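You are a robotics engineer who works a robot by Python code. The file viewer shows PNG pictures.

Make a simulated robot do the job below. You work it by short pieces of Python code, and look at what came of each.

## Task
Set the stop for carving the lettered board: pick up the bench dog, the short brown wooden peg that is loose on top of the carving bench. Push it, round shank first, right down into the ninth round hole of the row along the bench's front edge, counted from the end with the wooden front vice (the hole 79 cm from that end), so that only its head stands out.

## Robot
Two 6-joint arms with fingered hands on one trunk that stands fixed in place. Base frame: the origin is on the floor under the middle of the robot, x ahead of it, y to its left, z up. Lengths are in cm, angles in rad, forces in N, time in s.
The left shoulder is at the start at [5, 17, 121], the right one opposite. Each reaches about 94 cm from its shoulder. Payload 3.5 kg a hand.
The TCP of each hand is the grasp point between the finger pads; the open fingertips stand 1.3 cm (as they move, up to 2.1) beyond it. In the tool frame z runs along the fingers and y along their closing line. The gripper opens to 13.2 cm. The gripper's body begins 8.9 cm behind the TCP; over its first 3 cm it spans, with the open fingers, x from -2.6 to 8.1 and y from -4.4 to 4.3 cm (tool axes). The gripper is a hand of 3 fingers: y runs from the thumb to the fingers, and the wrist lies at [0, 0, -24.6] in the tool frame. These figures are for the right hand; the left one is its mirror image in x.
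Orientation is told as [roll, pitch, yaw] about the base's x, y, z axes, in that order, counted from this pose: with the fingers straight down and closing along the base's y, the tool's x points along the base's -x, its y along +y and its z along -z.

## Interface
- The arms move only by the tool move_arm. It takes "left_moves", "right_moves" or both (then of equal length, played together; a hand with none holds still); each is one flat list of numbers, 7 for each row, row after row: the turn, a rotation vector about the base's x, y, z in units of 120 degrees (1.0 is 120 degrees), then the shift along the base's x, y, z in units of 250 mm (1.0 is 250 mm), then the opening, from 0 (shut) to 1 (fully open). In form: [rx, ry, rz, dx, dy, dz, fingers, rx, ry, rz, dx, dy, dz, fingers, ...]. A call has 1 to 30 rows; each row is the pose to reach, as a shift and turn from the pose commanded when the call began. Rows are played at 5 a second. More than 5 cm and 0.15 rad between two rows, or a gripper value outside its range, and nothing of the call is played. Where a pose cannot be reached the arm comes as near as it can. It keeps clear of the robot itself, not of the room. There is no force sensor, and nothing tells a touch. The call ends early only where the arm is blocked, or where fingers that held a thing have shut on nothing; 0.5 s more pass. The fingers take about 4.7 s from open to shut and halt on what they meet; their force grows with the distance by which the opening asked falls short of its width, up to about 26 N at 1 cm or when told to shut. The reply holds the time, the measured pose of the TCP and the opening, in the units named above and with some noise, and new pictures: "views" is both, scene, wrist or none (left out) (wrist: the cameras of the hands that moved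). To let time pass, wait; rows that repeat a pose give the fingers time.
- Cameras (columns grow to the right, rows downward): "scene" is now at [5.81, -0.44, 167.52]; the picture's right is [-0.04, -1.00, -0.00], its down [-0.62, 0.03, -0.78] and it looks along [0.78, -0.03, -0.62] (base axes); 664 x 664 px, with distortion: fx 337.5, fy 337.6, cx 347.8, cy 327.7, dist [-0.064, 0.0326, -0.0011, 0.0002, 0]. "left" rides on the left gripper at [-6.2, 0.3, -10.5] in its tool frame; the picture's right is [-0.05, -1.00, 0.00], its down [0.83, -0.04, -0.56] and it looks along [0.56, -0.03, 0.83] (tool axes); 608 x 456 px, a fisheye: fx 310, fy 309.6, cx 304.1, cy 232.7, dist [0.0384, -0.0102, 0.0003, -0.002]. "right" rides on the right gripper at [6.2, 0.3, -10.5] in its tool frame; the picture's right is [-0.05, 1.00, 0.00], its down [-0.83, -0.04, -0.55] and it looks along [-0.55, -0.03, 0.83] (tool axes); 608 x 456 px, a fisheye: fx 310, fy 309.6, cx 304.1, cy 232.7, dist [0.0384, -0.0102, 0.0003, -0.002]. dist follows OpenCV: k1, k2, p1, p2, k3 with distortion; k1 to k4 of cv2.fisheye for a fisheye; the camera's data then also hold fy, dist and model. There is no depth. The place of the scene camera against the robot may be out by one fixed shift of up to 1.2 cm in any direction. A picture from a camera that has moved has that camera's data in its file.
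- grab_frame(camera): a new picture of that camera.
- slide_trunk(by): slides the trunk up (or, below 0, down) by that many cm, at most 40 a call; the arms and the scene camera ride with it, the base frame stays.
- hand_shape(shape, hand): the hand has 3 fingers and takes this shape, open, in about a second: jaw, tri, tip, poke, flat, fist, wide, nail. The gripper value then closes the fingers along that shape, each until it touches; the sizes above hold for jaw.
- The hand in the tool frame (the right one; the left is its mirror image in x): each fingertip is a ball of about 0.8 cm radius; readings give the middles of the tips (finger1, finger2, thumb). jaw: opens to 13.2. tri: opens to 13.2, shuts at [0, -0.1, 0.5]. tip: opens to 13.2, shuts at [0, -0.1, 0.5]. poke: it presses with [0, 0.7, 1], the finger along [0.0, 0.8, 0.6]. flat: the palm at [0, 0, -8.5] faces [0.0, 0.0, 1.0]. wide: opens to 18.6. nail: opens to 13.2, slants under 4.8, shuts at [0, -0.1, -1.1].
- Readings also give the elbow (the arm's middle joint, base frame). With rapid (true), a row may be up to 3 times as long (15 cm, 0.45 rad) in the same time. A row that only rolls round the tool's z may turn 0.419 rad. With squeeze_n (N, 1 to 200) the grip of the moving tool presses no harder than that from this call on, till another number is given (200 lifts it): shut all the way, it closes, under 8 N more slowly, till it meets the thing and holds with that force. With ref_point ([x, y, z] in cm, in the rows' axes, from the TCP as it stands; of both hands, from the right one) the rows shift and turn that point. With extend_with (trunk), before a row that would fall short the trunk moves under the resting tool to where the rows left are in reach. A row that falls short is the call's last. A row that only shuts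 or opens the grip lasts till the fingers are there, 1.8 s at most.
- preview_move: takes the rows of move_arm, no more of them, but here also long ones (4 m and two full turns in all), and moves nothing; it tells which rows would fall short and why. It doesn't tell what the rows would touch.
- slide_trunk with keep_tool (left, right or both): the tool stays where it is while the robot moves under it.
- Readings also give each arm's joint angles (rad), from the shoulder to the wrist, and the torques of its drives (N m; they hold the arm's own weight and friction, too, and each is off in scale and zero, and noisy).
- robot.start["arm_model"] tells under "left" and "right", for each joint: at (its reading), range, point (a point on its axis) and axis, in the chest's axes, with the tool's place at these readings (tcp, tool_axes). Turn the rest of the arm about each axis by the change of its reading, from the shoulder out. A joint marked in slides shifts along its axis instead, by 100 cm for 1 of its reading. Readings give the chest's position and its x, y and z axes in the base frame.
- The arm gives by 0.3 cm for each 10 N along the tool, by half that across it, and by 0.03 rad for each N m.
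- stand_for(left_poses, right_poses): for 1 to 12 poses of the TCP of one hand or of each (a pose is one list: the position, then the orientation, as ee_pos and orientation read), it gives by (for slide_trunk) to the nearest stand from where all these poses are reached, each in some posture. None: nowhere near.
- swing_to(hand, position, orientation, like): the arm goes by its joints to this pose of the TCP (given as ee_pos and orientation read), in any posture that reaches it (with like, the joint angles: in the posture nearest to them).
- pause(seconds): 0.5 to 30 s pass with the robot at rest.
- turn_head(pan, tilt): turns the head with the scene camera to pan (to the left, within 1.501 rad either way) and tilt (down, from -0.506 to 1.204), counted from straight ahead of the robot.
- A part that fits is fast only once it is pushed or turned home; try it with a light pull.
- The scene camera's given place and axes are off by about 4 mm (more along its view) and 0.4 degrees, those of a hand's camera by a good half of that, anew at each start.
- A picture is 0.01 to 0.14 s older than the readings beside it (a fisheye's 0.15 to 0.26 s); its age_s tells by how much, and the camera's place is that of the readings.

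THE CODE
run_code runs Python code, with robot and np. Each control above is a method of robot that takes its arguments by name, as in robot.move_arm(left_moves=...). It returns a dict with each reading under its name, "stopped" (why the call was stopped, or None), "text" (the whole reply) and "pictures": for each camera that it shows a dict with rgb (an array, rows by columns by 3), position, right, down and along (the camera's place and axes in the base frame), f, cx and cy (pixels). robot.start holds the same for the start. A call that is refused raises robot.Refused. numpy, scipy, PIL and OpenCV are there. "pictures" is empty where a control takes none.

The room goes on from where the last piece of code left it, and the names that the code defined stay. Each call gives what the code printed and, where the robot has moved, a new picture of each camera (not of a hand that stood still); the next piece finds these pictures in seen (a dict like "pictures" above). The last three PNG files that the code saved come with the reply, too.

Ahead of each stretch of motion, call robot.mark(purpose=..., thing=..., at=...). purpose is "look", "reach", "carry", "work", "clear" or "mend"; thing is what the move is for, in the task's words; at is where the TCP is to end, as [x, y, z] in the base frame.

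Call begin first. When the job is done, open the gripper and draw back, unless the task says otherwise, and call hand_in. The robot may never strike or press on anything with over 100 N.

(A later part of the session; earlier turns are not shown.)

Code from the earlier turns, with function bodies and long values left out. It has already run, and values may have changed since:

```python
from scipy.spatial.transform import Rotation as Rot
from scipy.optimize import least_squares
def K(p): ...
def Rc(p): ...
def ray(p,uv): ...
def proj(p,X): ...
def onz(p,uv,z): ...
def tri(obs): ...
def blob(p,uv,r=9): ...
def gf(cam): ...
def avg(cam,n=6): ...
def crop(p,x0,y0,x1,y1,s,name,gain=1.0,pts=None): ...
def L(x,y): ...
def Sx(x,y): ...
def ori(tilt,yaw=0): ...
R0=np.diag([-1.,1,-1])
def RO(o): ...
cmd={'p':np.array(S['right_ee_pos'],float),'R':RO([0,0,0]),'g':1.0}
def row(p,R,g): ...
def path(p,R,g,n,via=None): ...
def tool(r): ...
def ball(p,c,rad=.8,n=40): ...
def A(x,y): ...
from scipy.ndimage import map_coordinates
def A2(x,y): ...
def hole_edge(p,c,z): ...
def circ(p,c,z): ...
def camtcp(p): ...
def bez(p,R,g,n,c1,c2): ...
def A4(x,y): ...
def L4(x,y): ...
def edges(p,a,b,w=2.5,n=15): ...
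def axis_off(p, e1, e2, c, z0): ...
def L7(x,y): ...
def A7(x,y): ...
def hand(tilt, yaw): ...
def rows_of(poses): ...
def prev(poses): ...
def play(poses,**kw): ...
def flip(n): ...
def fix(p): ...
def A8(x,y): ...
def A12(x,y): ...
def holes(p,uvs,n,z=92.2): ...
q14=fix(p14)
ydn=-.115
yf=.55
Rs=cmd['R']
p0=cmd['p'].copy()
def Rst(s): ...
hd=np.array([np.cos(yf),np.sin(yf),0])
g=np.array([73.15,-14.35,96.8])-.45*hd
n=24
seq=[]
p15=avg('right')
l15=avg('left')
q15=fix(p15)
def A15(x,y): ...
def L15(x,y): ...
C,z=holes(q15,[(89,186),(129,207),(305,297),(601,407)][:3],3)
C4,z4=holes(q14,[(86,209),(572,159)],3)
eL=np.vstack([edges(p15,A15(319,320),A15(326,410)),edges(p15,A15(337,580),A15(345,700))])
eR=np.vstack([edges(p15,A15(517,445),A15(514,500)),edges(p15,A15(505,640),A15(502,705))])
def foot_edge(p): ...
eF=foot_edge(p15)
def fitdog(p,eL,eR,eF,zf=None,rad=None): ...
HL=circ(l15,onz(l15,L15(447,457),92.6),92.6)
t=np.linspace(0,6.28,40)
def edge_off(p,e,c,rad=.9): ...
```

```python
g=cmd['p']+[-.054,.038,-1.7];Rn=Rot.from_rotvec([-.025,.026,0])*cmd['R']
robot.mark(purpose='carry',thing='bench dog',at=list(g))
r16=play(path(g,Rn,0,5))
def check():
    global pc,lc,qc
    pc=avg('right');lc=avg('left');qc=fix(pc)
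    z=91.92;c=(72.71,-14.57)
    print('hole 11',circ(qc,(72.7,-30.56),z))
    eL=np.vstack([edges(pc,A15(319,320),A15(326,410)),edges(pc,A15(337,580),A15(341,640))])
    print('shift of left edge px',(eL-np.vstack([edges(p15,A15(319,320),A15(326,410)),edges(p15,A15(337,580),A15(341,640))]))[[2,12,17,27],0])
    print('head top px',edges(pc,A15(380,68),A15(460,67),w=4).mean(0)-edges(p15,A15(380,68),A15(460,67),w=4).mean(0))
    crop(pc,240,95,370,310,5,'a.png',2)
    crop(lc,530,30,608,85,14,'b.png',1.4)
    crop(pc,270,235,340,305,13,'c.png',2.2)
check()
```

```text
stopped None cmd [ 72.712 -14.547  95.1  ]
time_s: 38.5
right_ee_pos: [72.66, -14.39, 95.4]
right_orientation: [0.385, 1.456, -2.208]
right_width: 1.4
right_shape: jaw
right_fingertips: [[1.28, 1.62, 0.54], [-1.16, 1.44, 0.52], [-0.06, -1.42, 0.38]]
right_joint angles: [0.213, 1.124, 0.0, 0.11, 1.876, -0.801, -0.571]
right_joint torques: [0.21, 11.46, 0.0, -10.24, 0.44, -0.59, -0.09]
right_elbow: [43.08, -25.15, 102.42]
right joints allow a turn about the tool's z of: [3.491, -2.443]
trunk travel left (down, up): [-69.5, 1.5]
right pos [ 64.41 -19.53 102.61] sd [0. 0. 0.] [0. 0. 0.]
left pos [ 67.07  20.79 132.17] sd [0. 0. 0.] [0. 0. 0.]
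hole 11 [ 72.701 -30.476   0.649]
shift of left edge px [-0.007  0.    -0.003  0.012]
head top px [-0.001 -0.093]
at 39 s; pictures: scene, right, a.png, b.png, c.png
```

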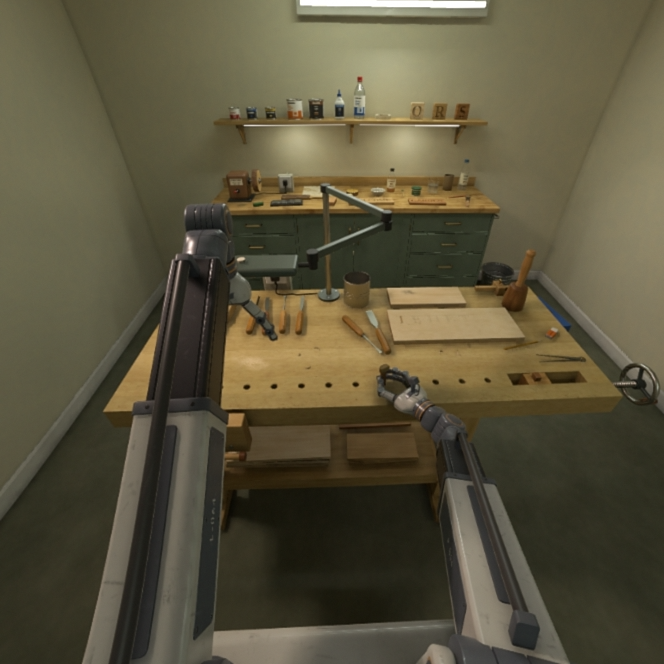

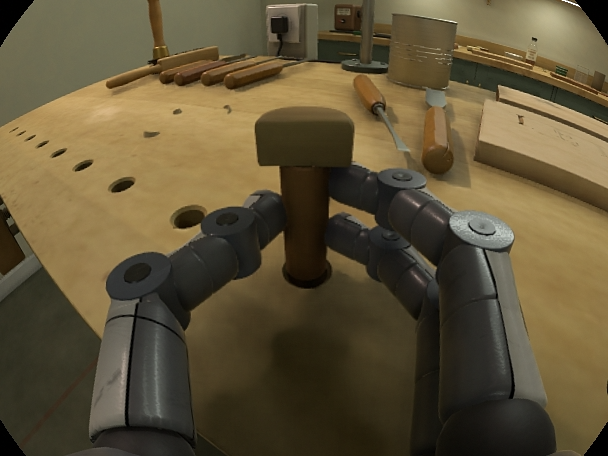

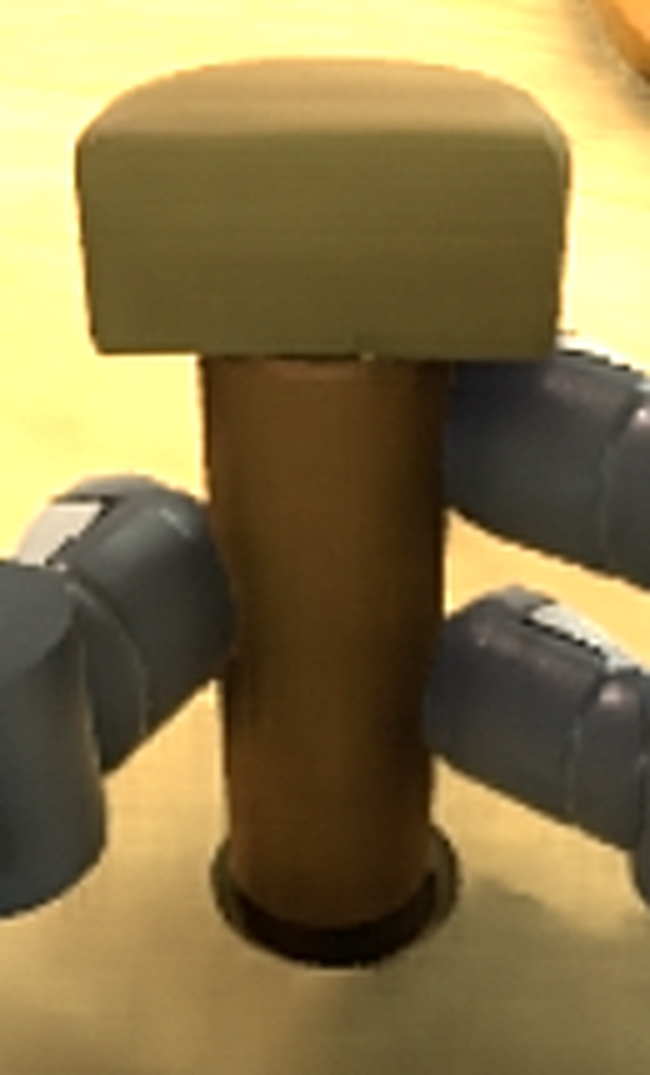

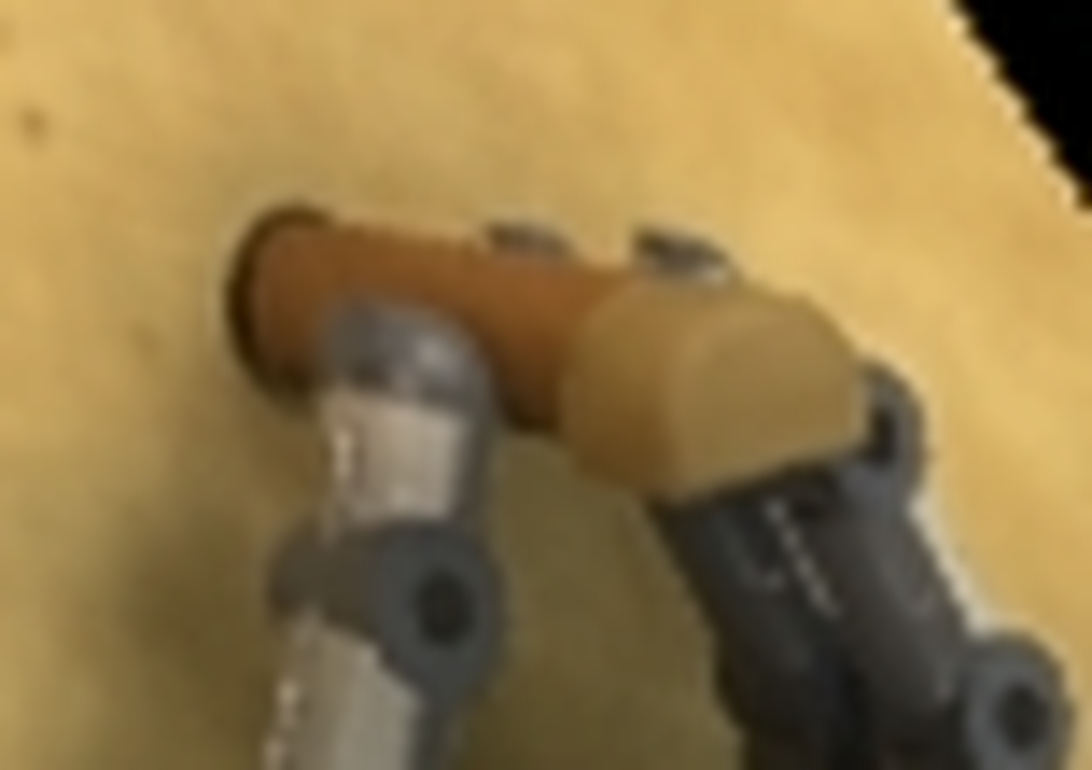

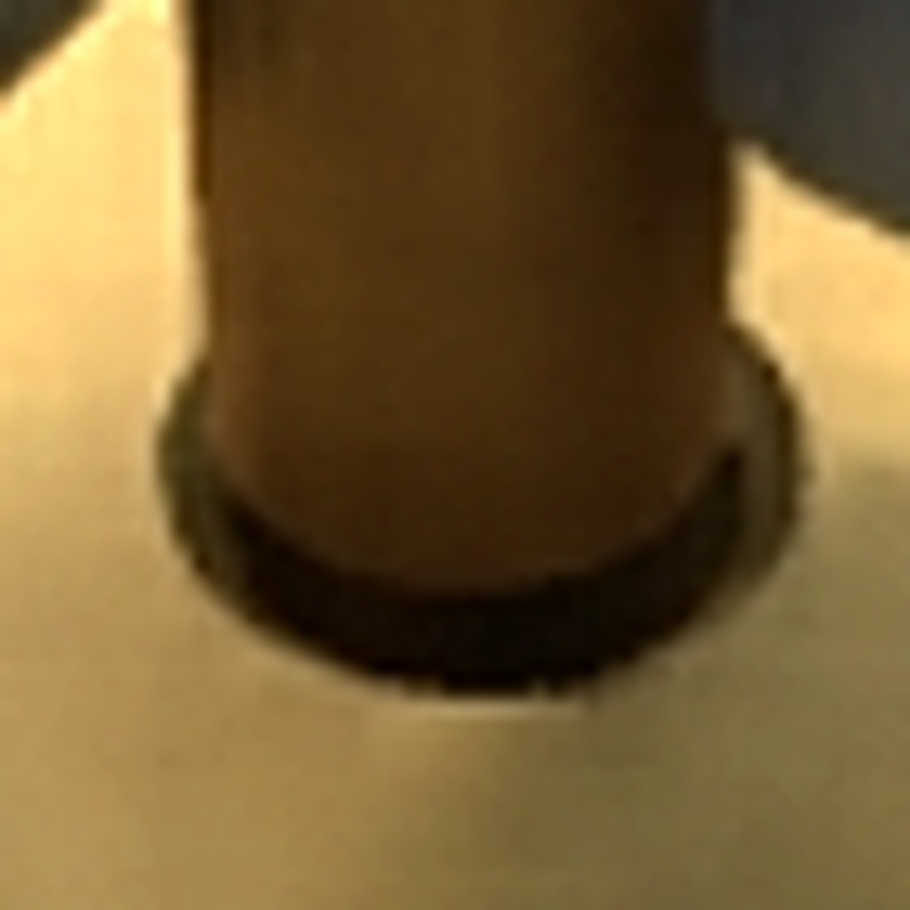

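```python
def Lc(x,y): return np.array([530+(x+.5)/14-.5,30+(y+.5)/14-.5])
def Cc(x,y): return np.array([270+(x+.5)/13-.5,235+(y+.5)/13-.5])
print(edge_off(lc,edges(lc,Lc(345,222),Lc(480,247),w=2),HL[:2]))
print(edge_off(lc,edges(lc,Lc(580,265),Lc(625,275),w=1.5,n=5),HL[:2]))
print(edge_off(lc,edges(lc,Lc(510,425),Lc(550,435),w=1.5,n=5),HL[:2]))
x=fitdog(qc,eL,eR,eF,rad=.895)[0];print('dog',x)
for z in (91.9,92.0,92.1,92.2):
    X=onz(qc,[Cc(200,352),Cc(168,400),Cc(155,460),Cc(170,535),Cc(215,595),Cc(290,650),Cc(480,699),Cc(660,655),Cc(740,600),Cc(795,520),Cc(805,450),Cc(785,375),Cc(740,322)],z)[:,:2]
    s=least_squares(lambda q:np.linalg.norm(X-q[:2],axis=1)-q[2],[72.7,-14.5,1.1]).x
    h8=circ(qc,onz(qc,(188,217),z-.18),z-.18)
    print(z,s,'off',x[:2]-s[:2],'h8',h8,np.linalg.norm(h8[:2]-s[:2]))
X=onz(q15,[np.array([270,230])+(np.array(a)+.5)/11-.5 for a in [(133,715),(160,630),(235,570),(560,572),(625,640),(648,720),(620,815),(160,810)]],92.1)[:,:2]
print(least_squares(lambda q:np.linalg.norm(X-q[:2],axis=1)-q[2],[72.7,-14.5,1.1]).x)
```

```text
(array([0.014, 0.068]), array([[0.696, 0.855, 1.011, 1.164, 1.322, 1.471, 1.618, 1.77 , 1.922, 2.076, 2.228, 2.378, 2.531, 2.678, 2.839],
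       [0.085, 0.097, 0.098, 0.093, 0.106, 0.09 , 0.066, 0.063, 0.065, 0.08 , 0.09 , 0.09 , 0.111, 0.108, 0.165]]))
(array([0.012, 0.046]), array([[4.325, 4.478, 4.643, 4.814, 4.98 ],
       [0.123, 0.076, 0.077, 0.105, 0.116]]))
(array([0.016, 0.015]), array([[3.369, 3.519, 3.673, 3.827, 3.974],
       [0.073, 0.065, 0.074, 0.085, 0.076]]))
dog [ 72.713 -14.569  92.33   -0.01   -0.008   0.895]
91.9 [ 72.862 -14.534   1.156] off [-0.149 -0.035] h8 [72.87  -6.311  0.904] 8.223160673540393
92.0 [ 72.782 -14.583   1.145] off [-0.069  0.014] h8 [72.792 -6.436  0.896] 8.146529327451244
92.1 [ 72.702 -14.632   1.134] off [0.012 0.062] h8 [72.714 -6.559  0.885] 8.07273156322388
92.2 [ 72.621 -14.68    1.123] off [0.092 0.111] h8 [72.635 -6.683  0.876] 7.996896597284736
[ 72.731 -14.548   1.157]
at 39 s; pictures: none, as the robot has not moved
```

```python
p0=cmd['p'].copy();g=p0+[-.05,-.07,-.62]
robot.mark(purpose='work',thing='bench dog',at=list(g))
r17=play([(p0+[-.05,-.07,-.1],Rn,0),(p0+[-.05,-.07,-.28],Rn,0),(p0+[-.05,-.07,-.46],Rn,0),(g,Rn,0)])
check()
```

```text
stopped None cmd [ 72.662 -14.617  94.48 ]
time_s: 39.8
right_ee_pos: [72.61, -14.58, 94.76]
right_orientation: [0.385, 1.455, -2.21]
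right_width: 1.39
right_shape: jaw
right_fingertips: [[1.28, 1.62, 0.54], [-1.16, 1.44, 0.52], [-0.06, -1.42, 0.38]]
right_joint angles: [0.216, 1.112, 0.0, 0.112, 1.887, -0.808, -0.585]
right_joint torques: [-0.45, 11.91, 0.0, -10.95, 0.33, -0.56, -0.07]
right_elbow: [42.9, -25.2, 101.9]
right joints allow a turn about the tool's z of: [3.491, -2.443]
trunk travel left (down, up): [-69.5, 1.5]
right pos [ 64.4  -19.64 101.94] sd [0. 0. 0.] [0. 0. 0.]
left pos [ 67.07  20.79 132.17] sd [0. 0. 0.] [0. 0. 0.]
hole 11 [ 72.7   -30.558   0.6  ]
shift of left edge px [-0.57  -0.008  0.199  0.988]
head top px [-0.    -0.007]
at 40 s; pictures: scene, right, a.png, b.png, c.png
```

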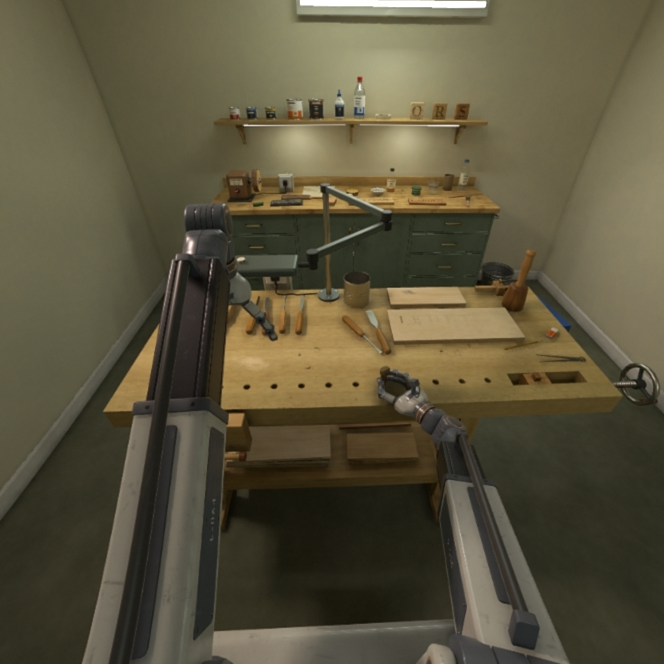

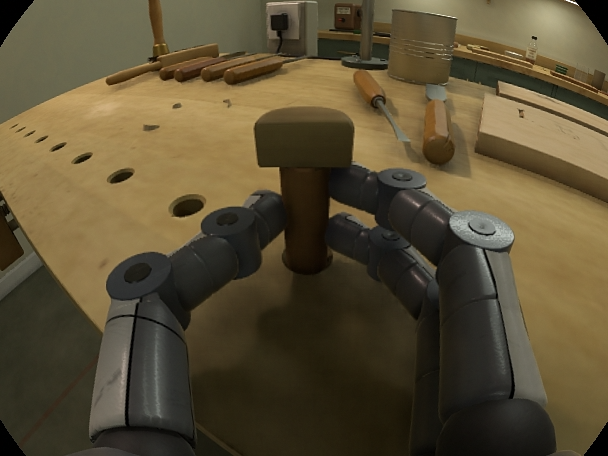

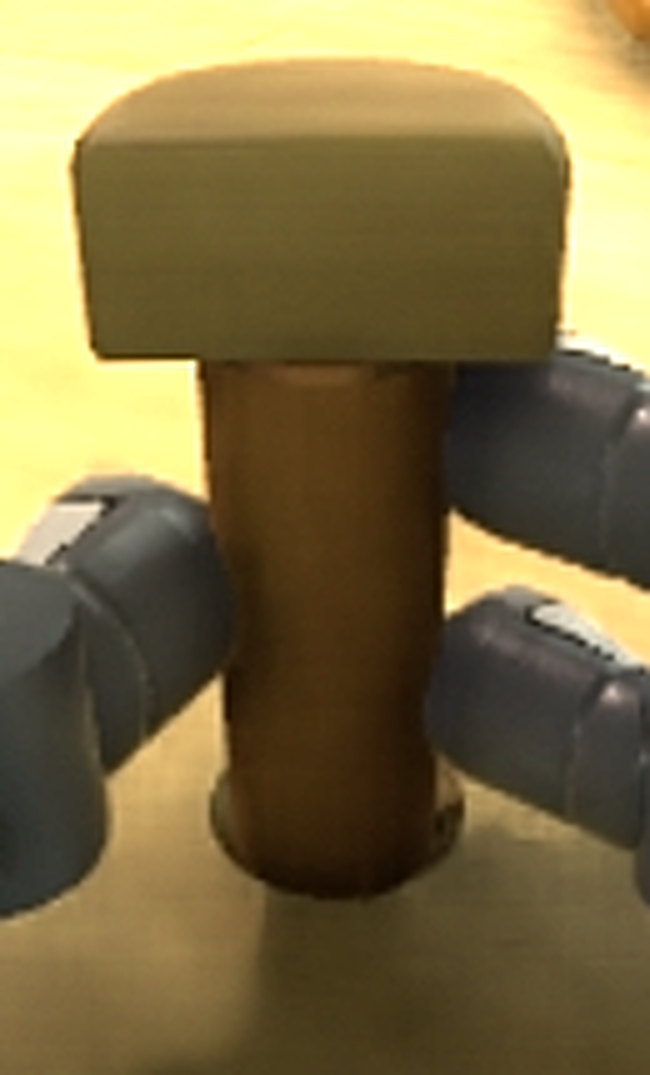

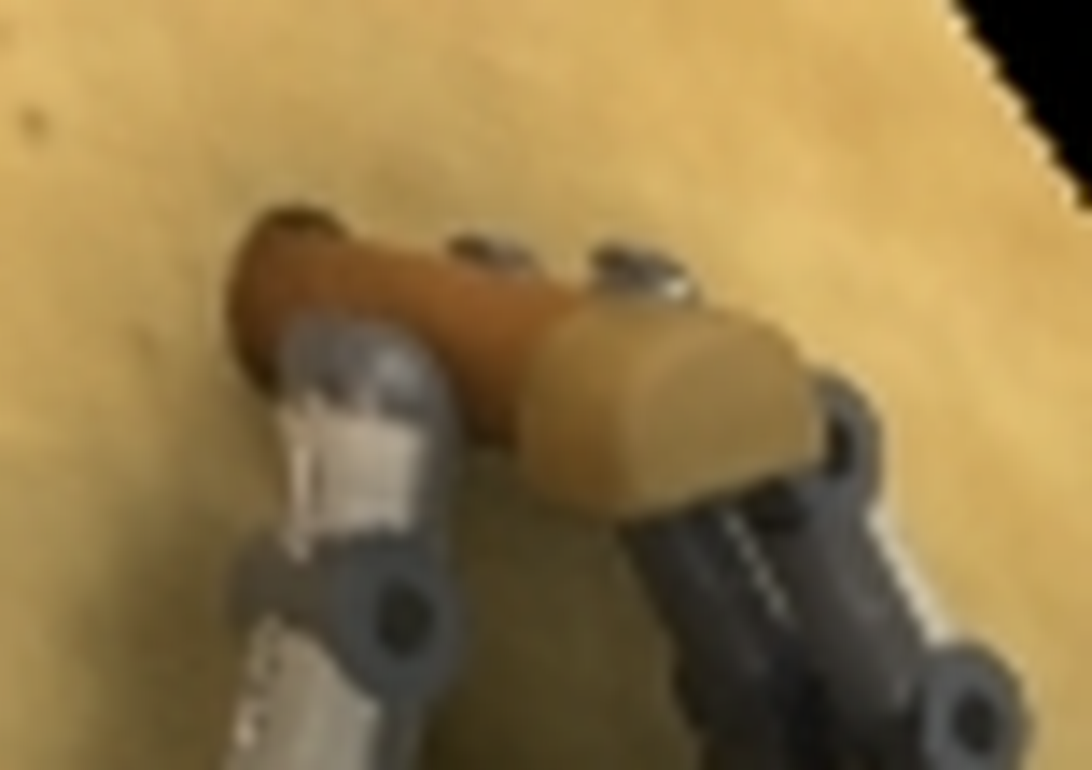

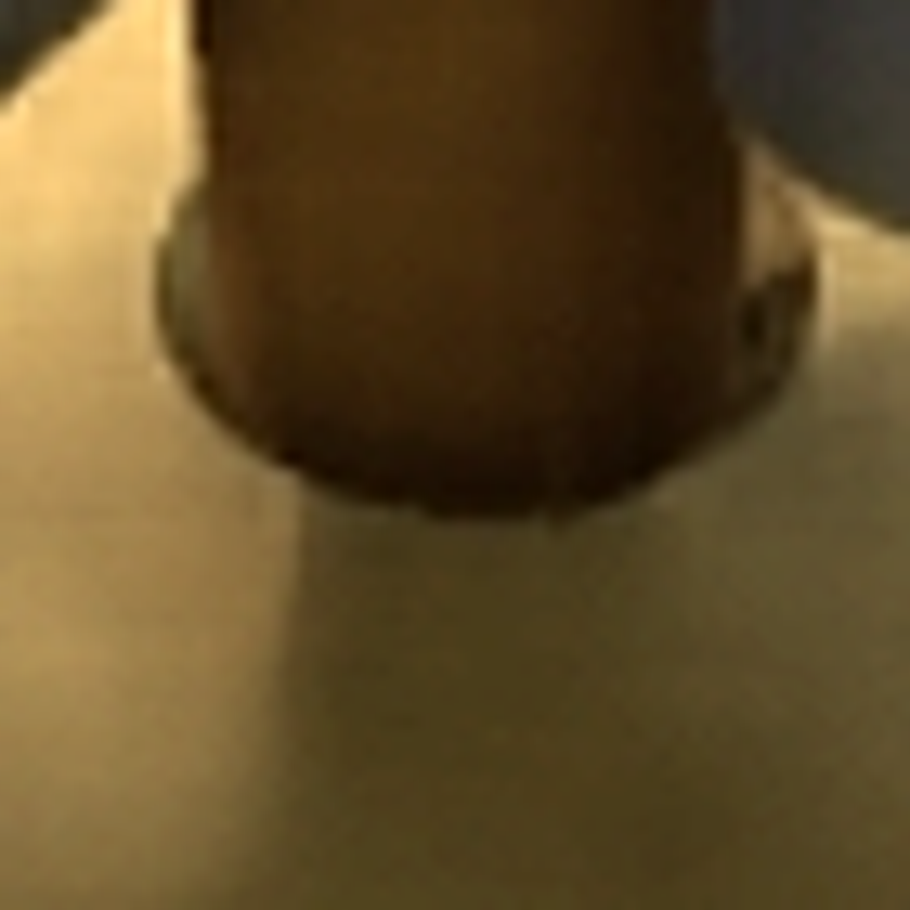

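```python
p0=cmd['p'].copy();g=p0+[.09,-.01,-.55]
robot.mark(purpose='work',thing='bench dog',at=list(g))
r18=play([(p0+[.08,-.01,-.15],Rn,0),(p0+[.09,-.01,-.36],Rn,0),(g,Rn,0)])
check()
```

```text
stopped None cmd [ 72.752 -14.627  93.93 ]
time_s: 40.6
right_ee_pos: [72.71, -14.52, 94.07]
right_orientation: [0.385, 1.455, -2.21]
right_width: 1.38
right_shape: jaw
right_fingertips: [[1.28, 1.62, 0.54], [-1.16, 1.44, 0.52], [-0.06, -1.42, 0.38]]
right_joint angles: [0.216, 1.103, 0.0, 0.115, 1.894, -0.81, -0.597]
right_joint torques: [-0.17, 11.86, -0.25, -10.81, 0.44, -0.5, -0.15]
right_elbow: [42.56, -25.16, 101.45]
right joints allow a turn about the tool's z of: [3.491, -2.443]
trunk travel left (down, up): [-69.5, 1.5]
right pos [ 64.47 -19.63 101.34] sd [0. 0. 0.] [0. 0. 0.]
left pos [ 67.07  20.78 132.18] sd [0. 0. 0.] [0. 0. 0.]
hole 11 [ 72.7  -30.56   0.6 ]
shift of left edge px [0.048 0.011 0.11  0.098]
head top px [-0.001 -0.058]
at 41 s; pictures: scene, right, a.png, b.png, c.png
```

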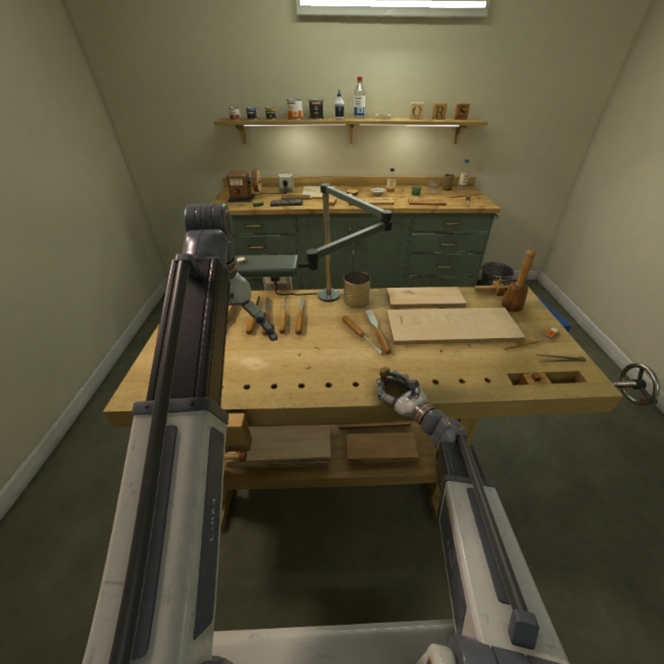

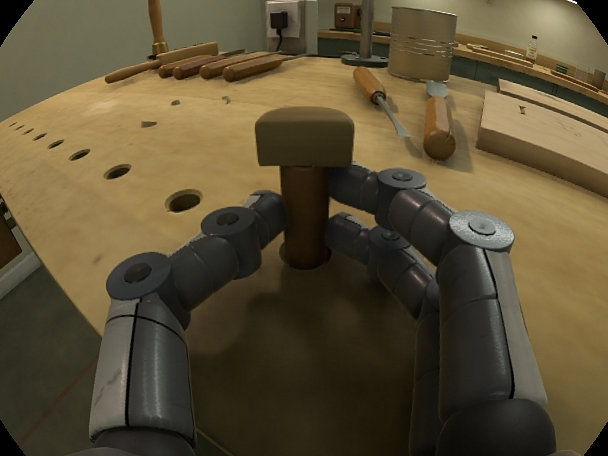

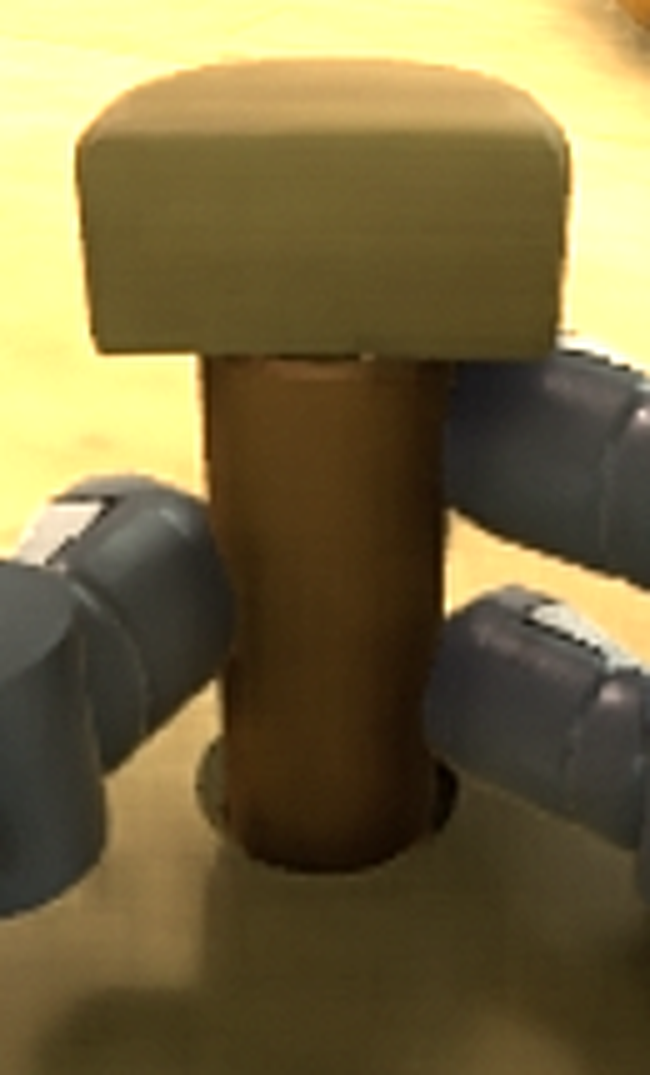

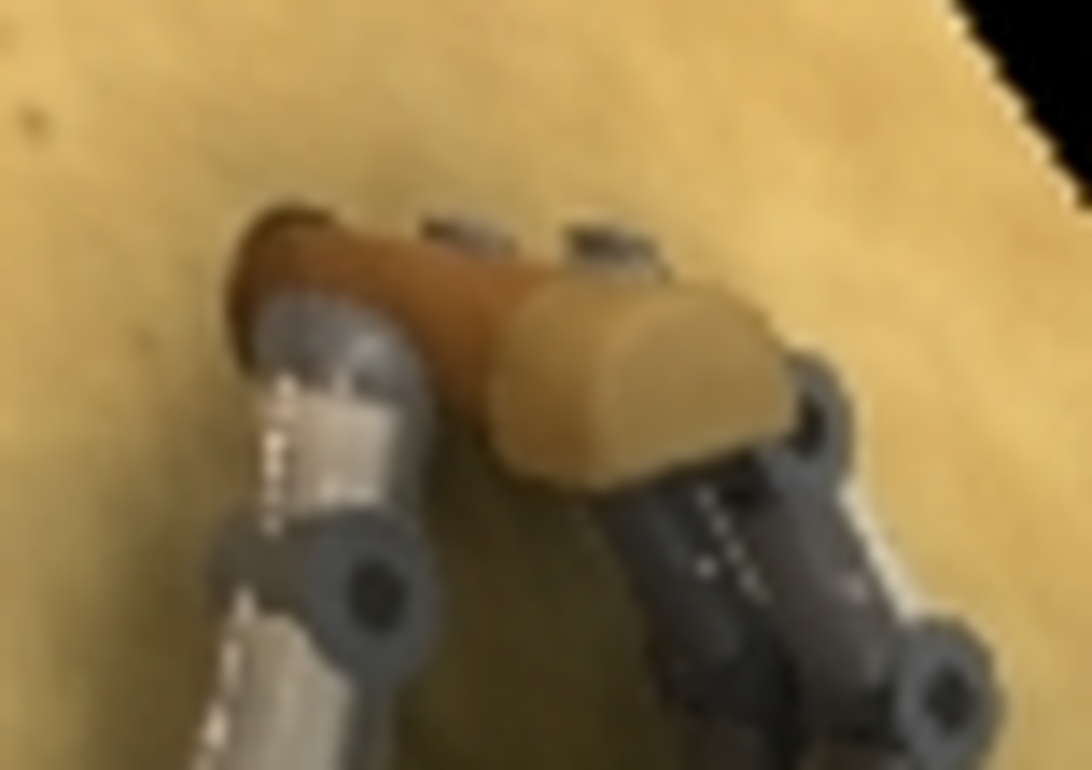

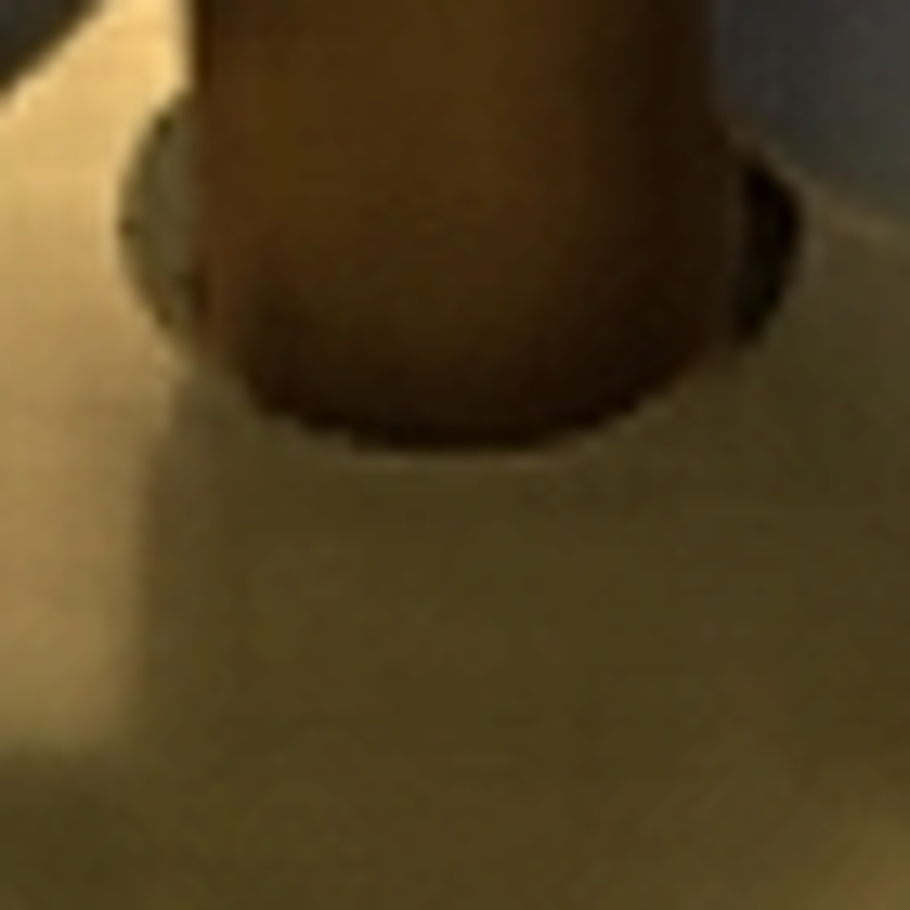

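```python
robot.mark(purpose='work',thing='bench dog',at=list(cmd['p']))
r19=play([(cmd['p'],Rn,.38)])
pc=avg('right');lc=avg('left');qc=fix(pc)
crop(pc,220,95,390,310,5,'a.png',2)
crop(lc,530,30,608,85,14,'b.png',1.4)
```

```text
stopped None cmd [ 72.752 -14.627  93.93 ]
time_s: 42.0
right_ee_pos: [72.71, -14.51, 94.05]
right_orientation: [0.383, 1.454, -2.21]
right_width: 4.84
right_shape: jaw
right_fingertips: [[1.22, 3.3, 0.53], [-1.2, 3.39, 0.54], [0.04, -3.39, 0.41]]
right_joint angles: [0.216, 1.103, 0.0, 0.115, 1.894, -0.81, -0.597]
right_joint torques: [-0.73, 11.79, 0.16, -10.79, 0.43, -0.54, -0.15]
right_elbow: [42.56, -25.16, 101.45]
right joints allow a turn about the tool's z of: [3.491, -2.443]
trunk travel left (down, up): [-69.5, 1.5]
right pos [ 64.48 -19.62 101.33] sd [0. 0. 0.] [0. 0. 0.]
left pos [ 67.07  20.79 132.17] sd [0. 0. 0.] [0. 0. 0.]
at 42 s; pictures: scene, right, a.png, b.png
```

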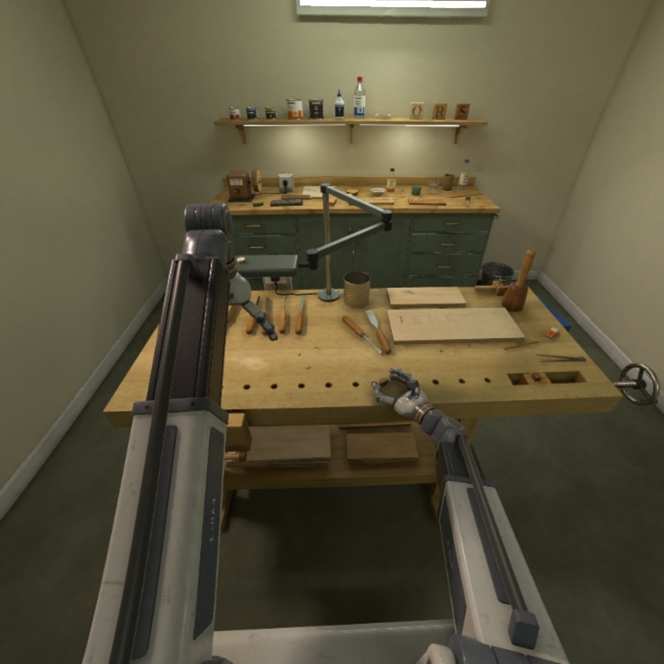

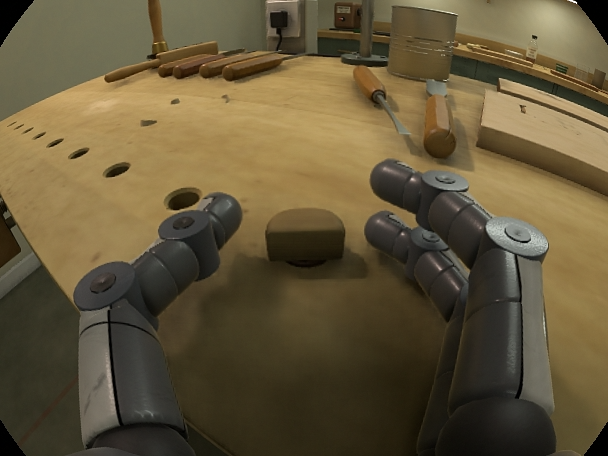

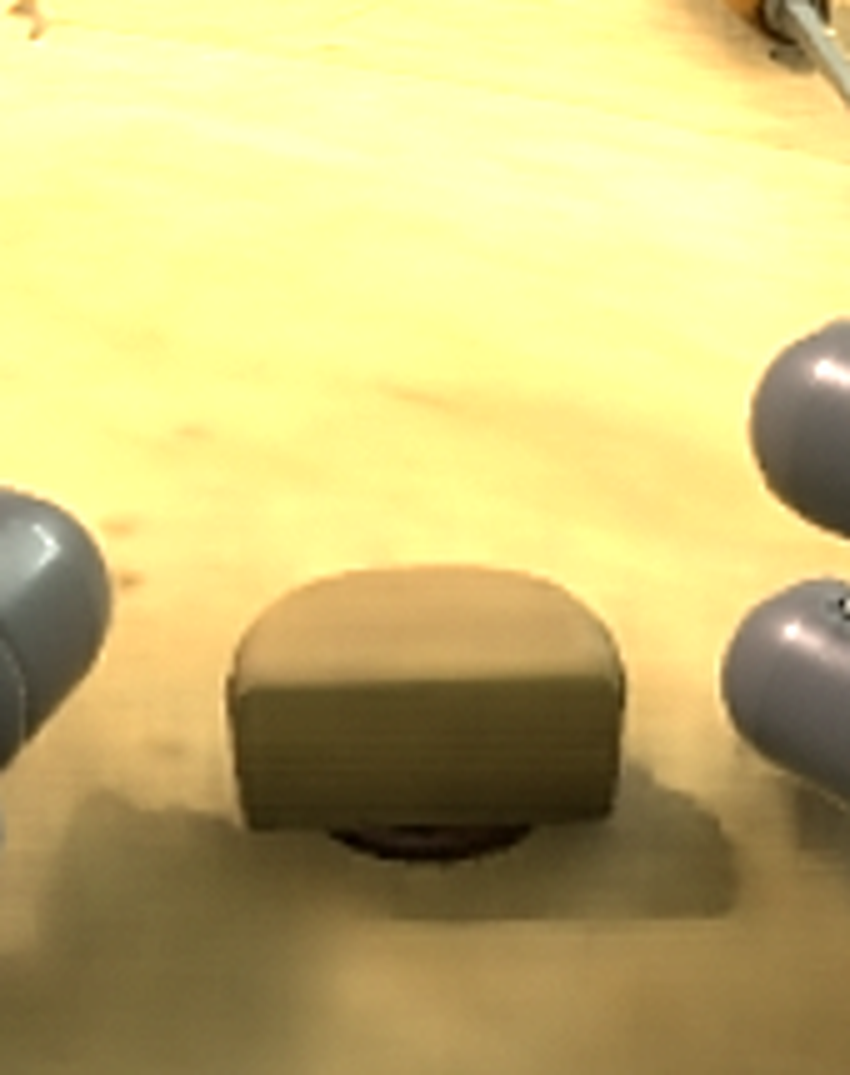

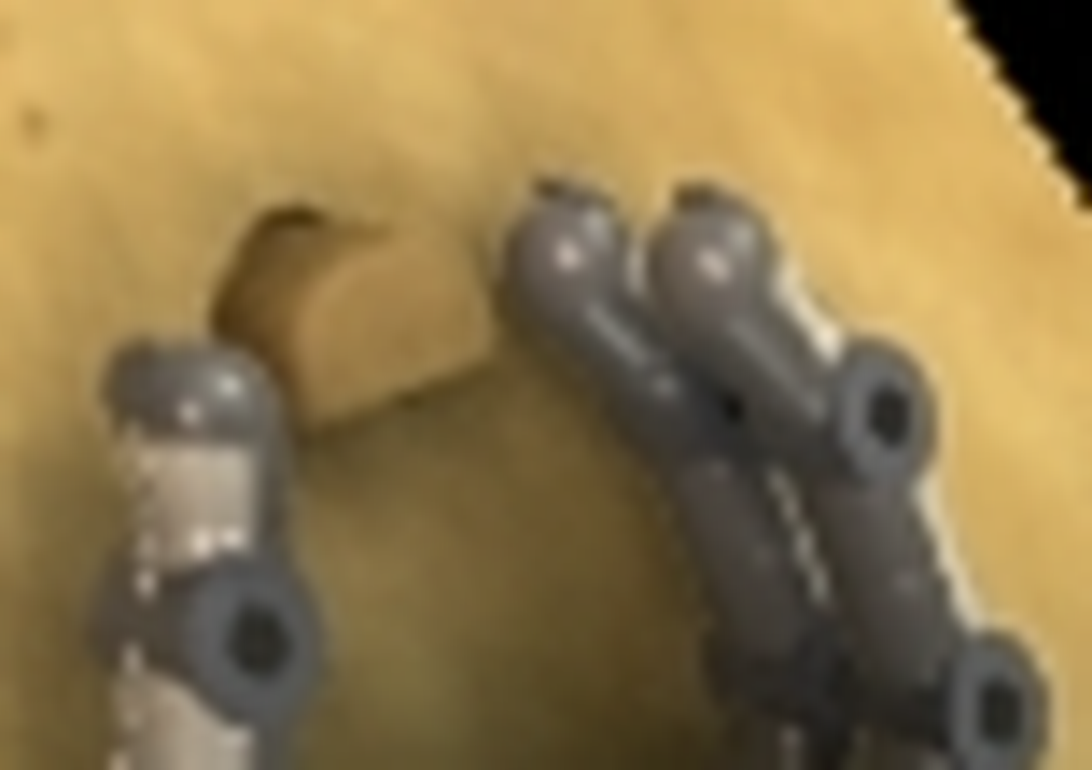

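```python
def Ad(x,y): return np.array([220+(x+.5)/5-.5,95+(y+.5)/5-.5])
def line_fit(p,a,b,c,nrm):
    # lower corners of the flat face, cut with a vertical plane at distance d from the axis
    for d in (.55,.6,.65,.7,.75):
        D=ray(p,[a,b]);o=p['position'];n=np.r_[nrm,0]
        X=o+D*((np.r_[c,0]-d*n-o)@n/(D@n))[:,None]
        print(' d',d,'width',round(np.linalg.norm(X[0]-X[1]),3),'z',X[:,2])
x=fitdog(q15,eL,eR,eF,rad=.895)[0];print('foot',x)
line_fit(q15,A15(235,301),A15(604,306),x[:2]+5.5*np.array([-.026,-.025]),hd[:2])
ne=onz(qc,Ad(428,862),92.08);c=ne[:2]+1.15*hd[:2];print('hole',c)
line_fit(qc,Ad(245,829),Ad(612,819),c,hd[:2])
crop(pc,255,198,375,288,9,'a.png',2.4)
```

```text
foot [ 72.155 -14.928  93.25   -0.037  -0.039   0.868]
 d 0.55 width 2.815 z [99.733 99.636]
 d 0.6 width 2.799 z [99.756 99.66 ]
 d 0.65 width 2.782 z [99.78  99.684]
 d 0.7 width 2.766 z [99.803 99.708]
 d 0.75 width 2.749 z [99.827 99.733]
hole [ 72.868 -14.563]
 d 0.55 width 3.137 z [91.875 91.95 ]
 d 0.6 width 3.12 z [91.925 92.   ]
 d 0.65 width 3.103 z [91.975 92.05 ]
 d 0.7 width 3.086 z [92.026 92.099]
 d 0.75 width 3.07 z [92.076 92.149]
at 42 s; pictures: a.png
```

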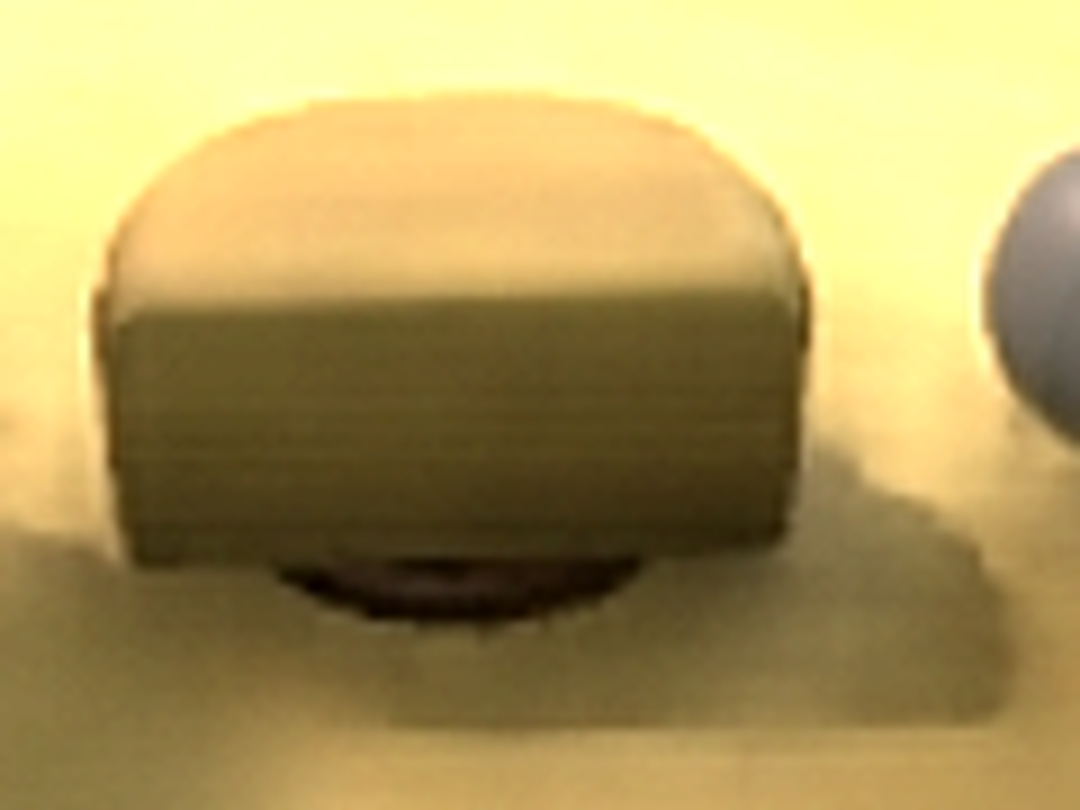

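```python
before=pc
lat=np.array([-hd[1],hd[0],0])
Rp=Rot.from_rotvec(.3*lat)*Rn
M=Rp.as_matrix()@R0;print(M[:,2])
tip=np.array([73.3,-14.3,93.35+.8])
gp=tip-M@[-1.2,1.6,.5]
p0=cmd['p'].copy();up=gp+[0,0,.6]
seq=bez(up,Rp,0,8,p0+[0,0,2.2],up+[0,0,.6])
seq=[(p,R,gg) for (p,R,_),gg in zip(seq,[.38,.38,.34,.3,.255,.21,.165,.125])]
seq+=[(gp+[0,0,dz],Rp,.125) for dz in (.3,0,-.2,-.35)]
robot.mark(purpose='work',thing='bench dog',at=list(seq[-1][0]))
r20=play(seq)
pc=avg('right');lc=avg('left');qc=fix(pc)
crop(pc,240,150,400,290,7,'a.png',2.2)
crop(lc,530,30,608,85,14,'b.png',1.4)
```

```text
[ 0.784  0.476 -0.399]
stopped None cmd [ 72.435 -12.894  95.034]
time_s: 44.9
right_ee_pos: [72.33, -12.78, 95.61]
right_orientation: [0.121, 1.161, -2.468]
right_width: 1.68
right_shape: jaw
right_fingertips: [[1.24, 1.64, 0.51], [-1.17, 1.5, 0.57], [0.0, -1.75, 0.35]]
right_joint angles: [0.155, 1.258, 0.0, 0.091, 1.311, -0.66, -0.047]
right_joint torques: [0.04, 6.82, -0.03, -5.03, -0.69, 0.09, -0.06]
right_elbow: [43.5, -22.78, 108.42]
right joints allow a turn about the tool's z of: [2.967, -2.967]
trunk travel left (down, up): [-69.5, 1.5]
right pos [ 66.34 -16.57 105.24] sd [0. 0. 0.] [0. 0. 0.]
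left pos [ 66.87  20.77 132.06] sd [0. 0. 0.] [0. 0. 0.]
at 45 s; pictures: scene, right, a.png, b.png
```

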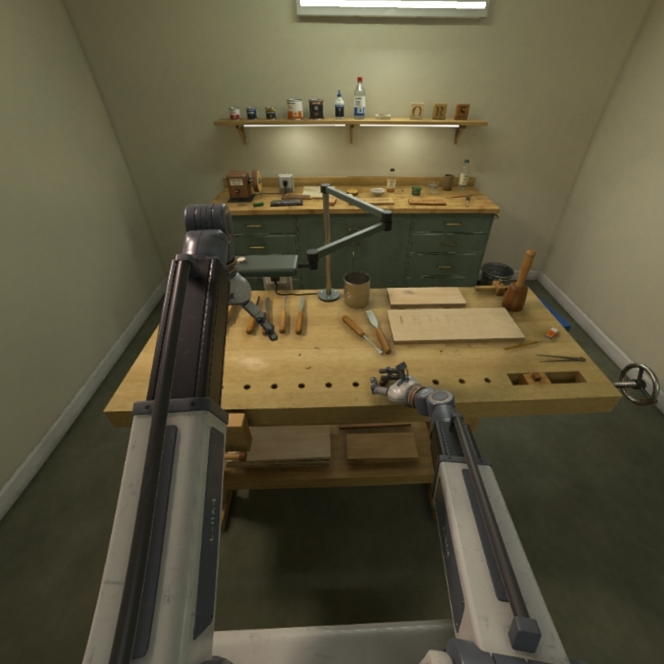

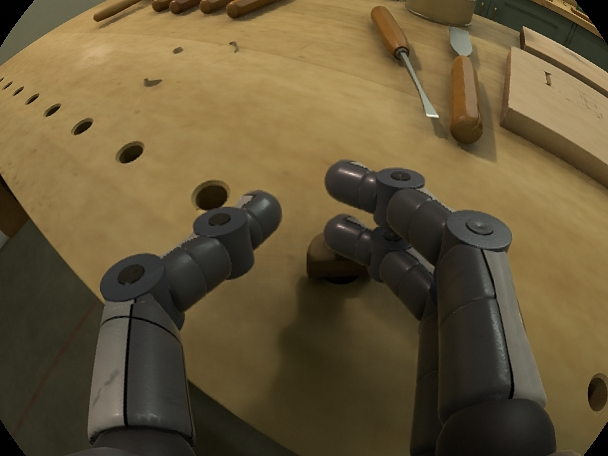

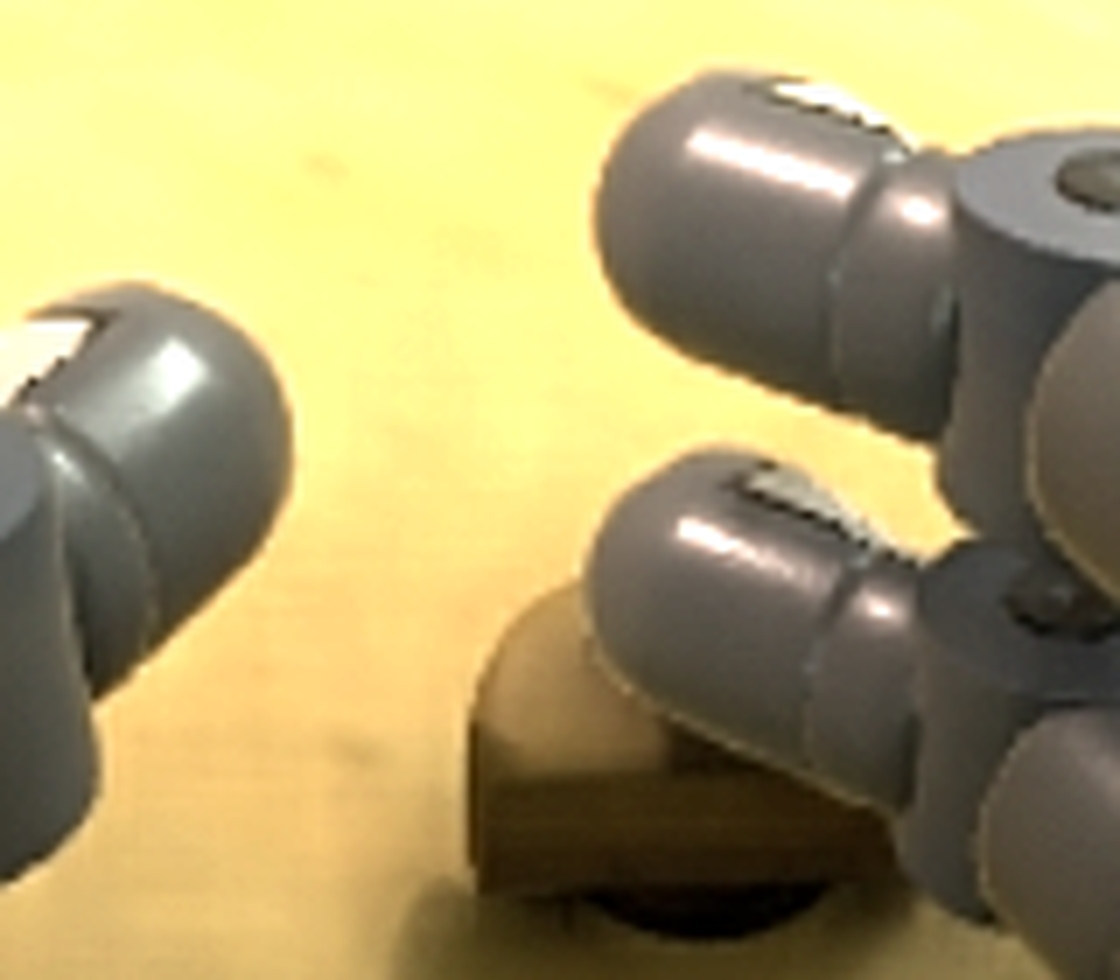

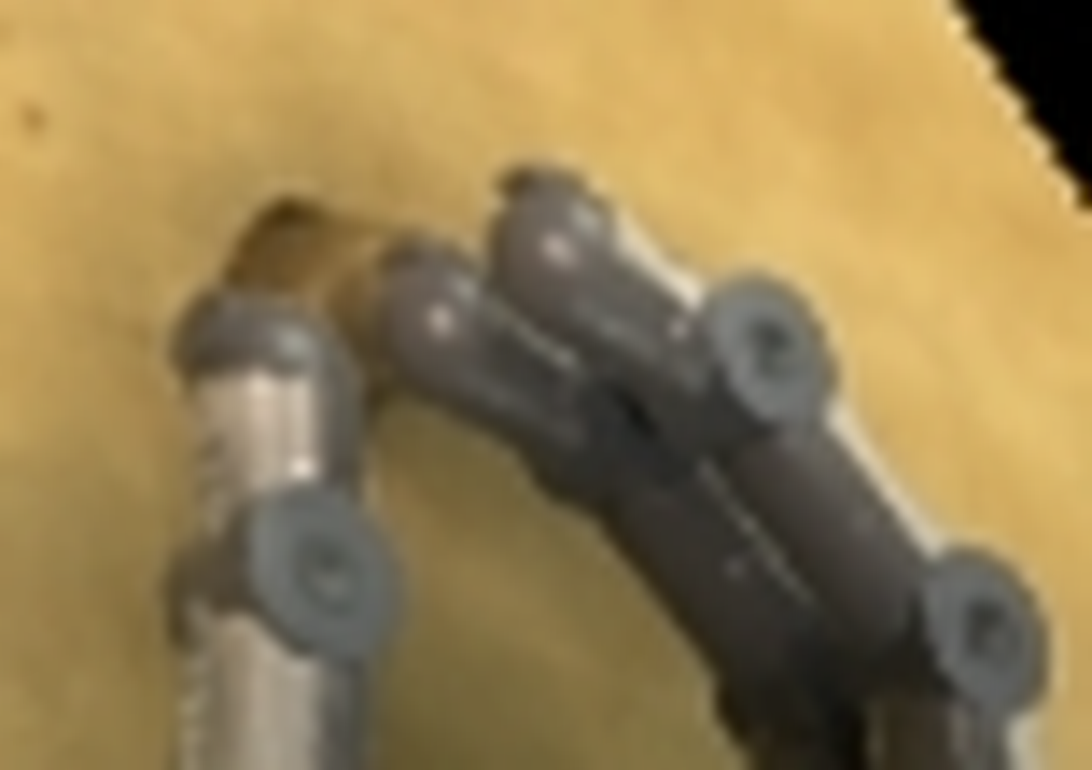

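```python
g=np.array([67,-18.5,106.]);p0=cmd['p'].copy()
seq=bez(g,Rp,0,16,p0+[0,0,4],g+[2,2,-3])
seq=[(p,R,gg) for (p,R,_),gg in zip(seq,np.r_[.125,np.linspace(.125,1,15)])]
prev(seq)
robot.mark(purpose='clear',thing='bench dog',at=list(g))
r21=play(seq,squeeze_n=200)
pc=avg('right');lc=avg('left');sc=avg('scene');qc=fix(pc)
u,v=proj(qc,[72.8,-14.5,92.8]).astype(int)
crop(pc,u-60,v-45,u+60,v+45,9,'a.png',1.7)
crop(lc,0,0,608,150,3,'b.png',1.1)
crop(sc,200,260,560,460,4,'c.png')
print('from the vice end',onz(lc,(24.5,90),92.75)[1]-onz(lc,(550.8,51.5),92.75)[1])
```

```text
every row is in reach
right fingertips at the last pose, as now bent (base frame): [[68.6, -19.2, 107.1], [67.8, -19.7, 104.9], [66.4, -16.8, 105.9]]
stopped None cmd [ 67.  -18.5 106. ]
time_s: 48.6
right_ee_pos: [66.96, -18.43, 106.22]
right_orientation: [0.107, 1.157, -2.48]
right_width: 13.2
right_shape: jaw
right_fingertips: [[1.18, 7.41, 0.65], [-1.16, 7.39, 0.57], [0.01, -7.44, 0.48]]
right_joint angles: [0.3, 1.461, 0.0, 0.028, 1.124, -0.866, 0.166]
right_joint torques: [-0.09, 10.85, -0.14, -2.3, 0.55, 0.16, -0.17]
right_elbow: [38.06, -27.45, 117.42]
right joints allow a turn about the tool's z of: [2.793, -3.142]
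trunk travel left (down, up): [-69.5, 1.5]
right pos [ 60.96 -22.16 115.96] sd [0. 0. 0.] [0. 0. 0.]
left pos [ 66.89  20.72 132.2 ] sd [0. 0. 0.] [0. 0. 0.]
scene pos [  5.81  -0.42 167.52] sd [0. 0. 0.] [0. 0. 0.]
from the vice end 78.52088506661575
at 49 s; pictures: scene, right, a.png, b.png, c.png
```

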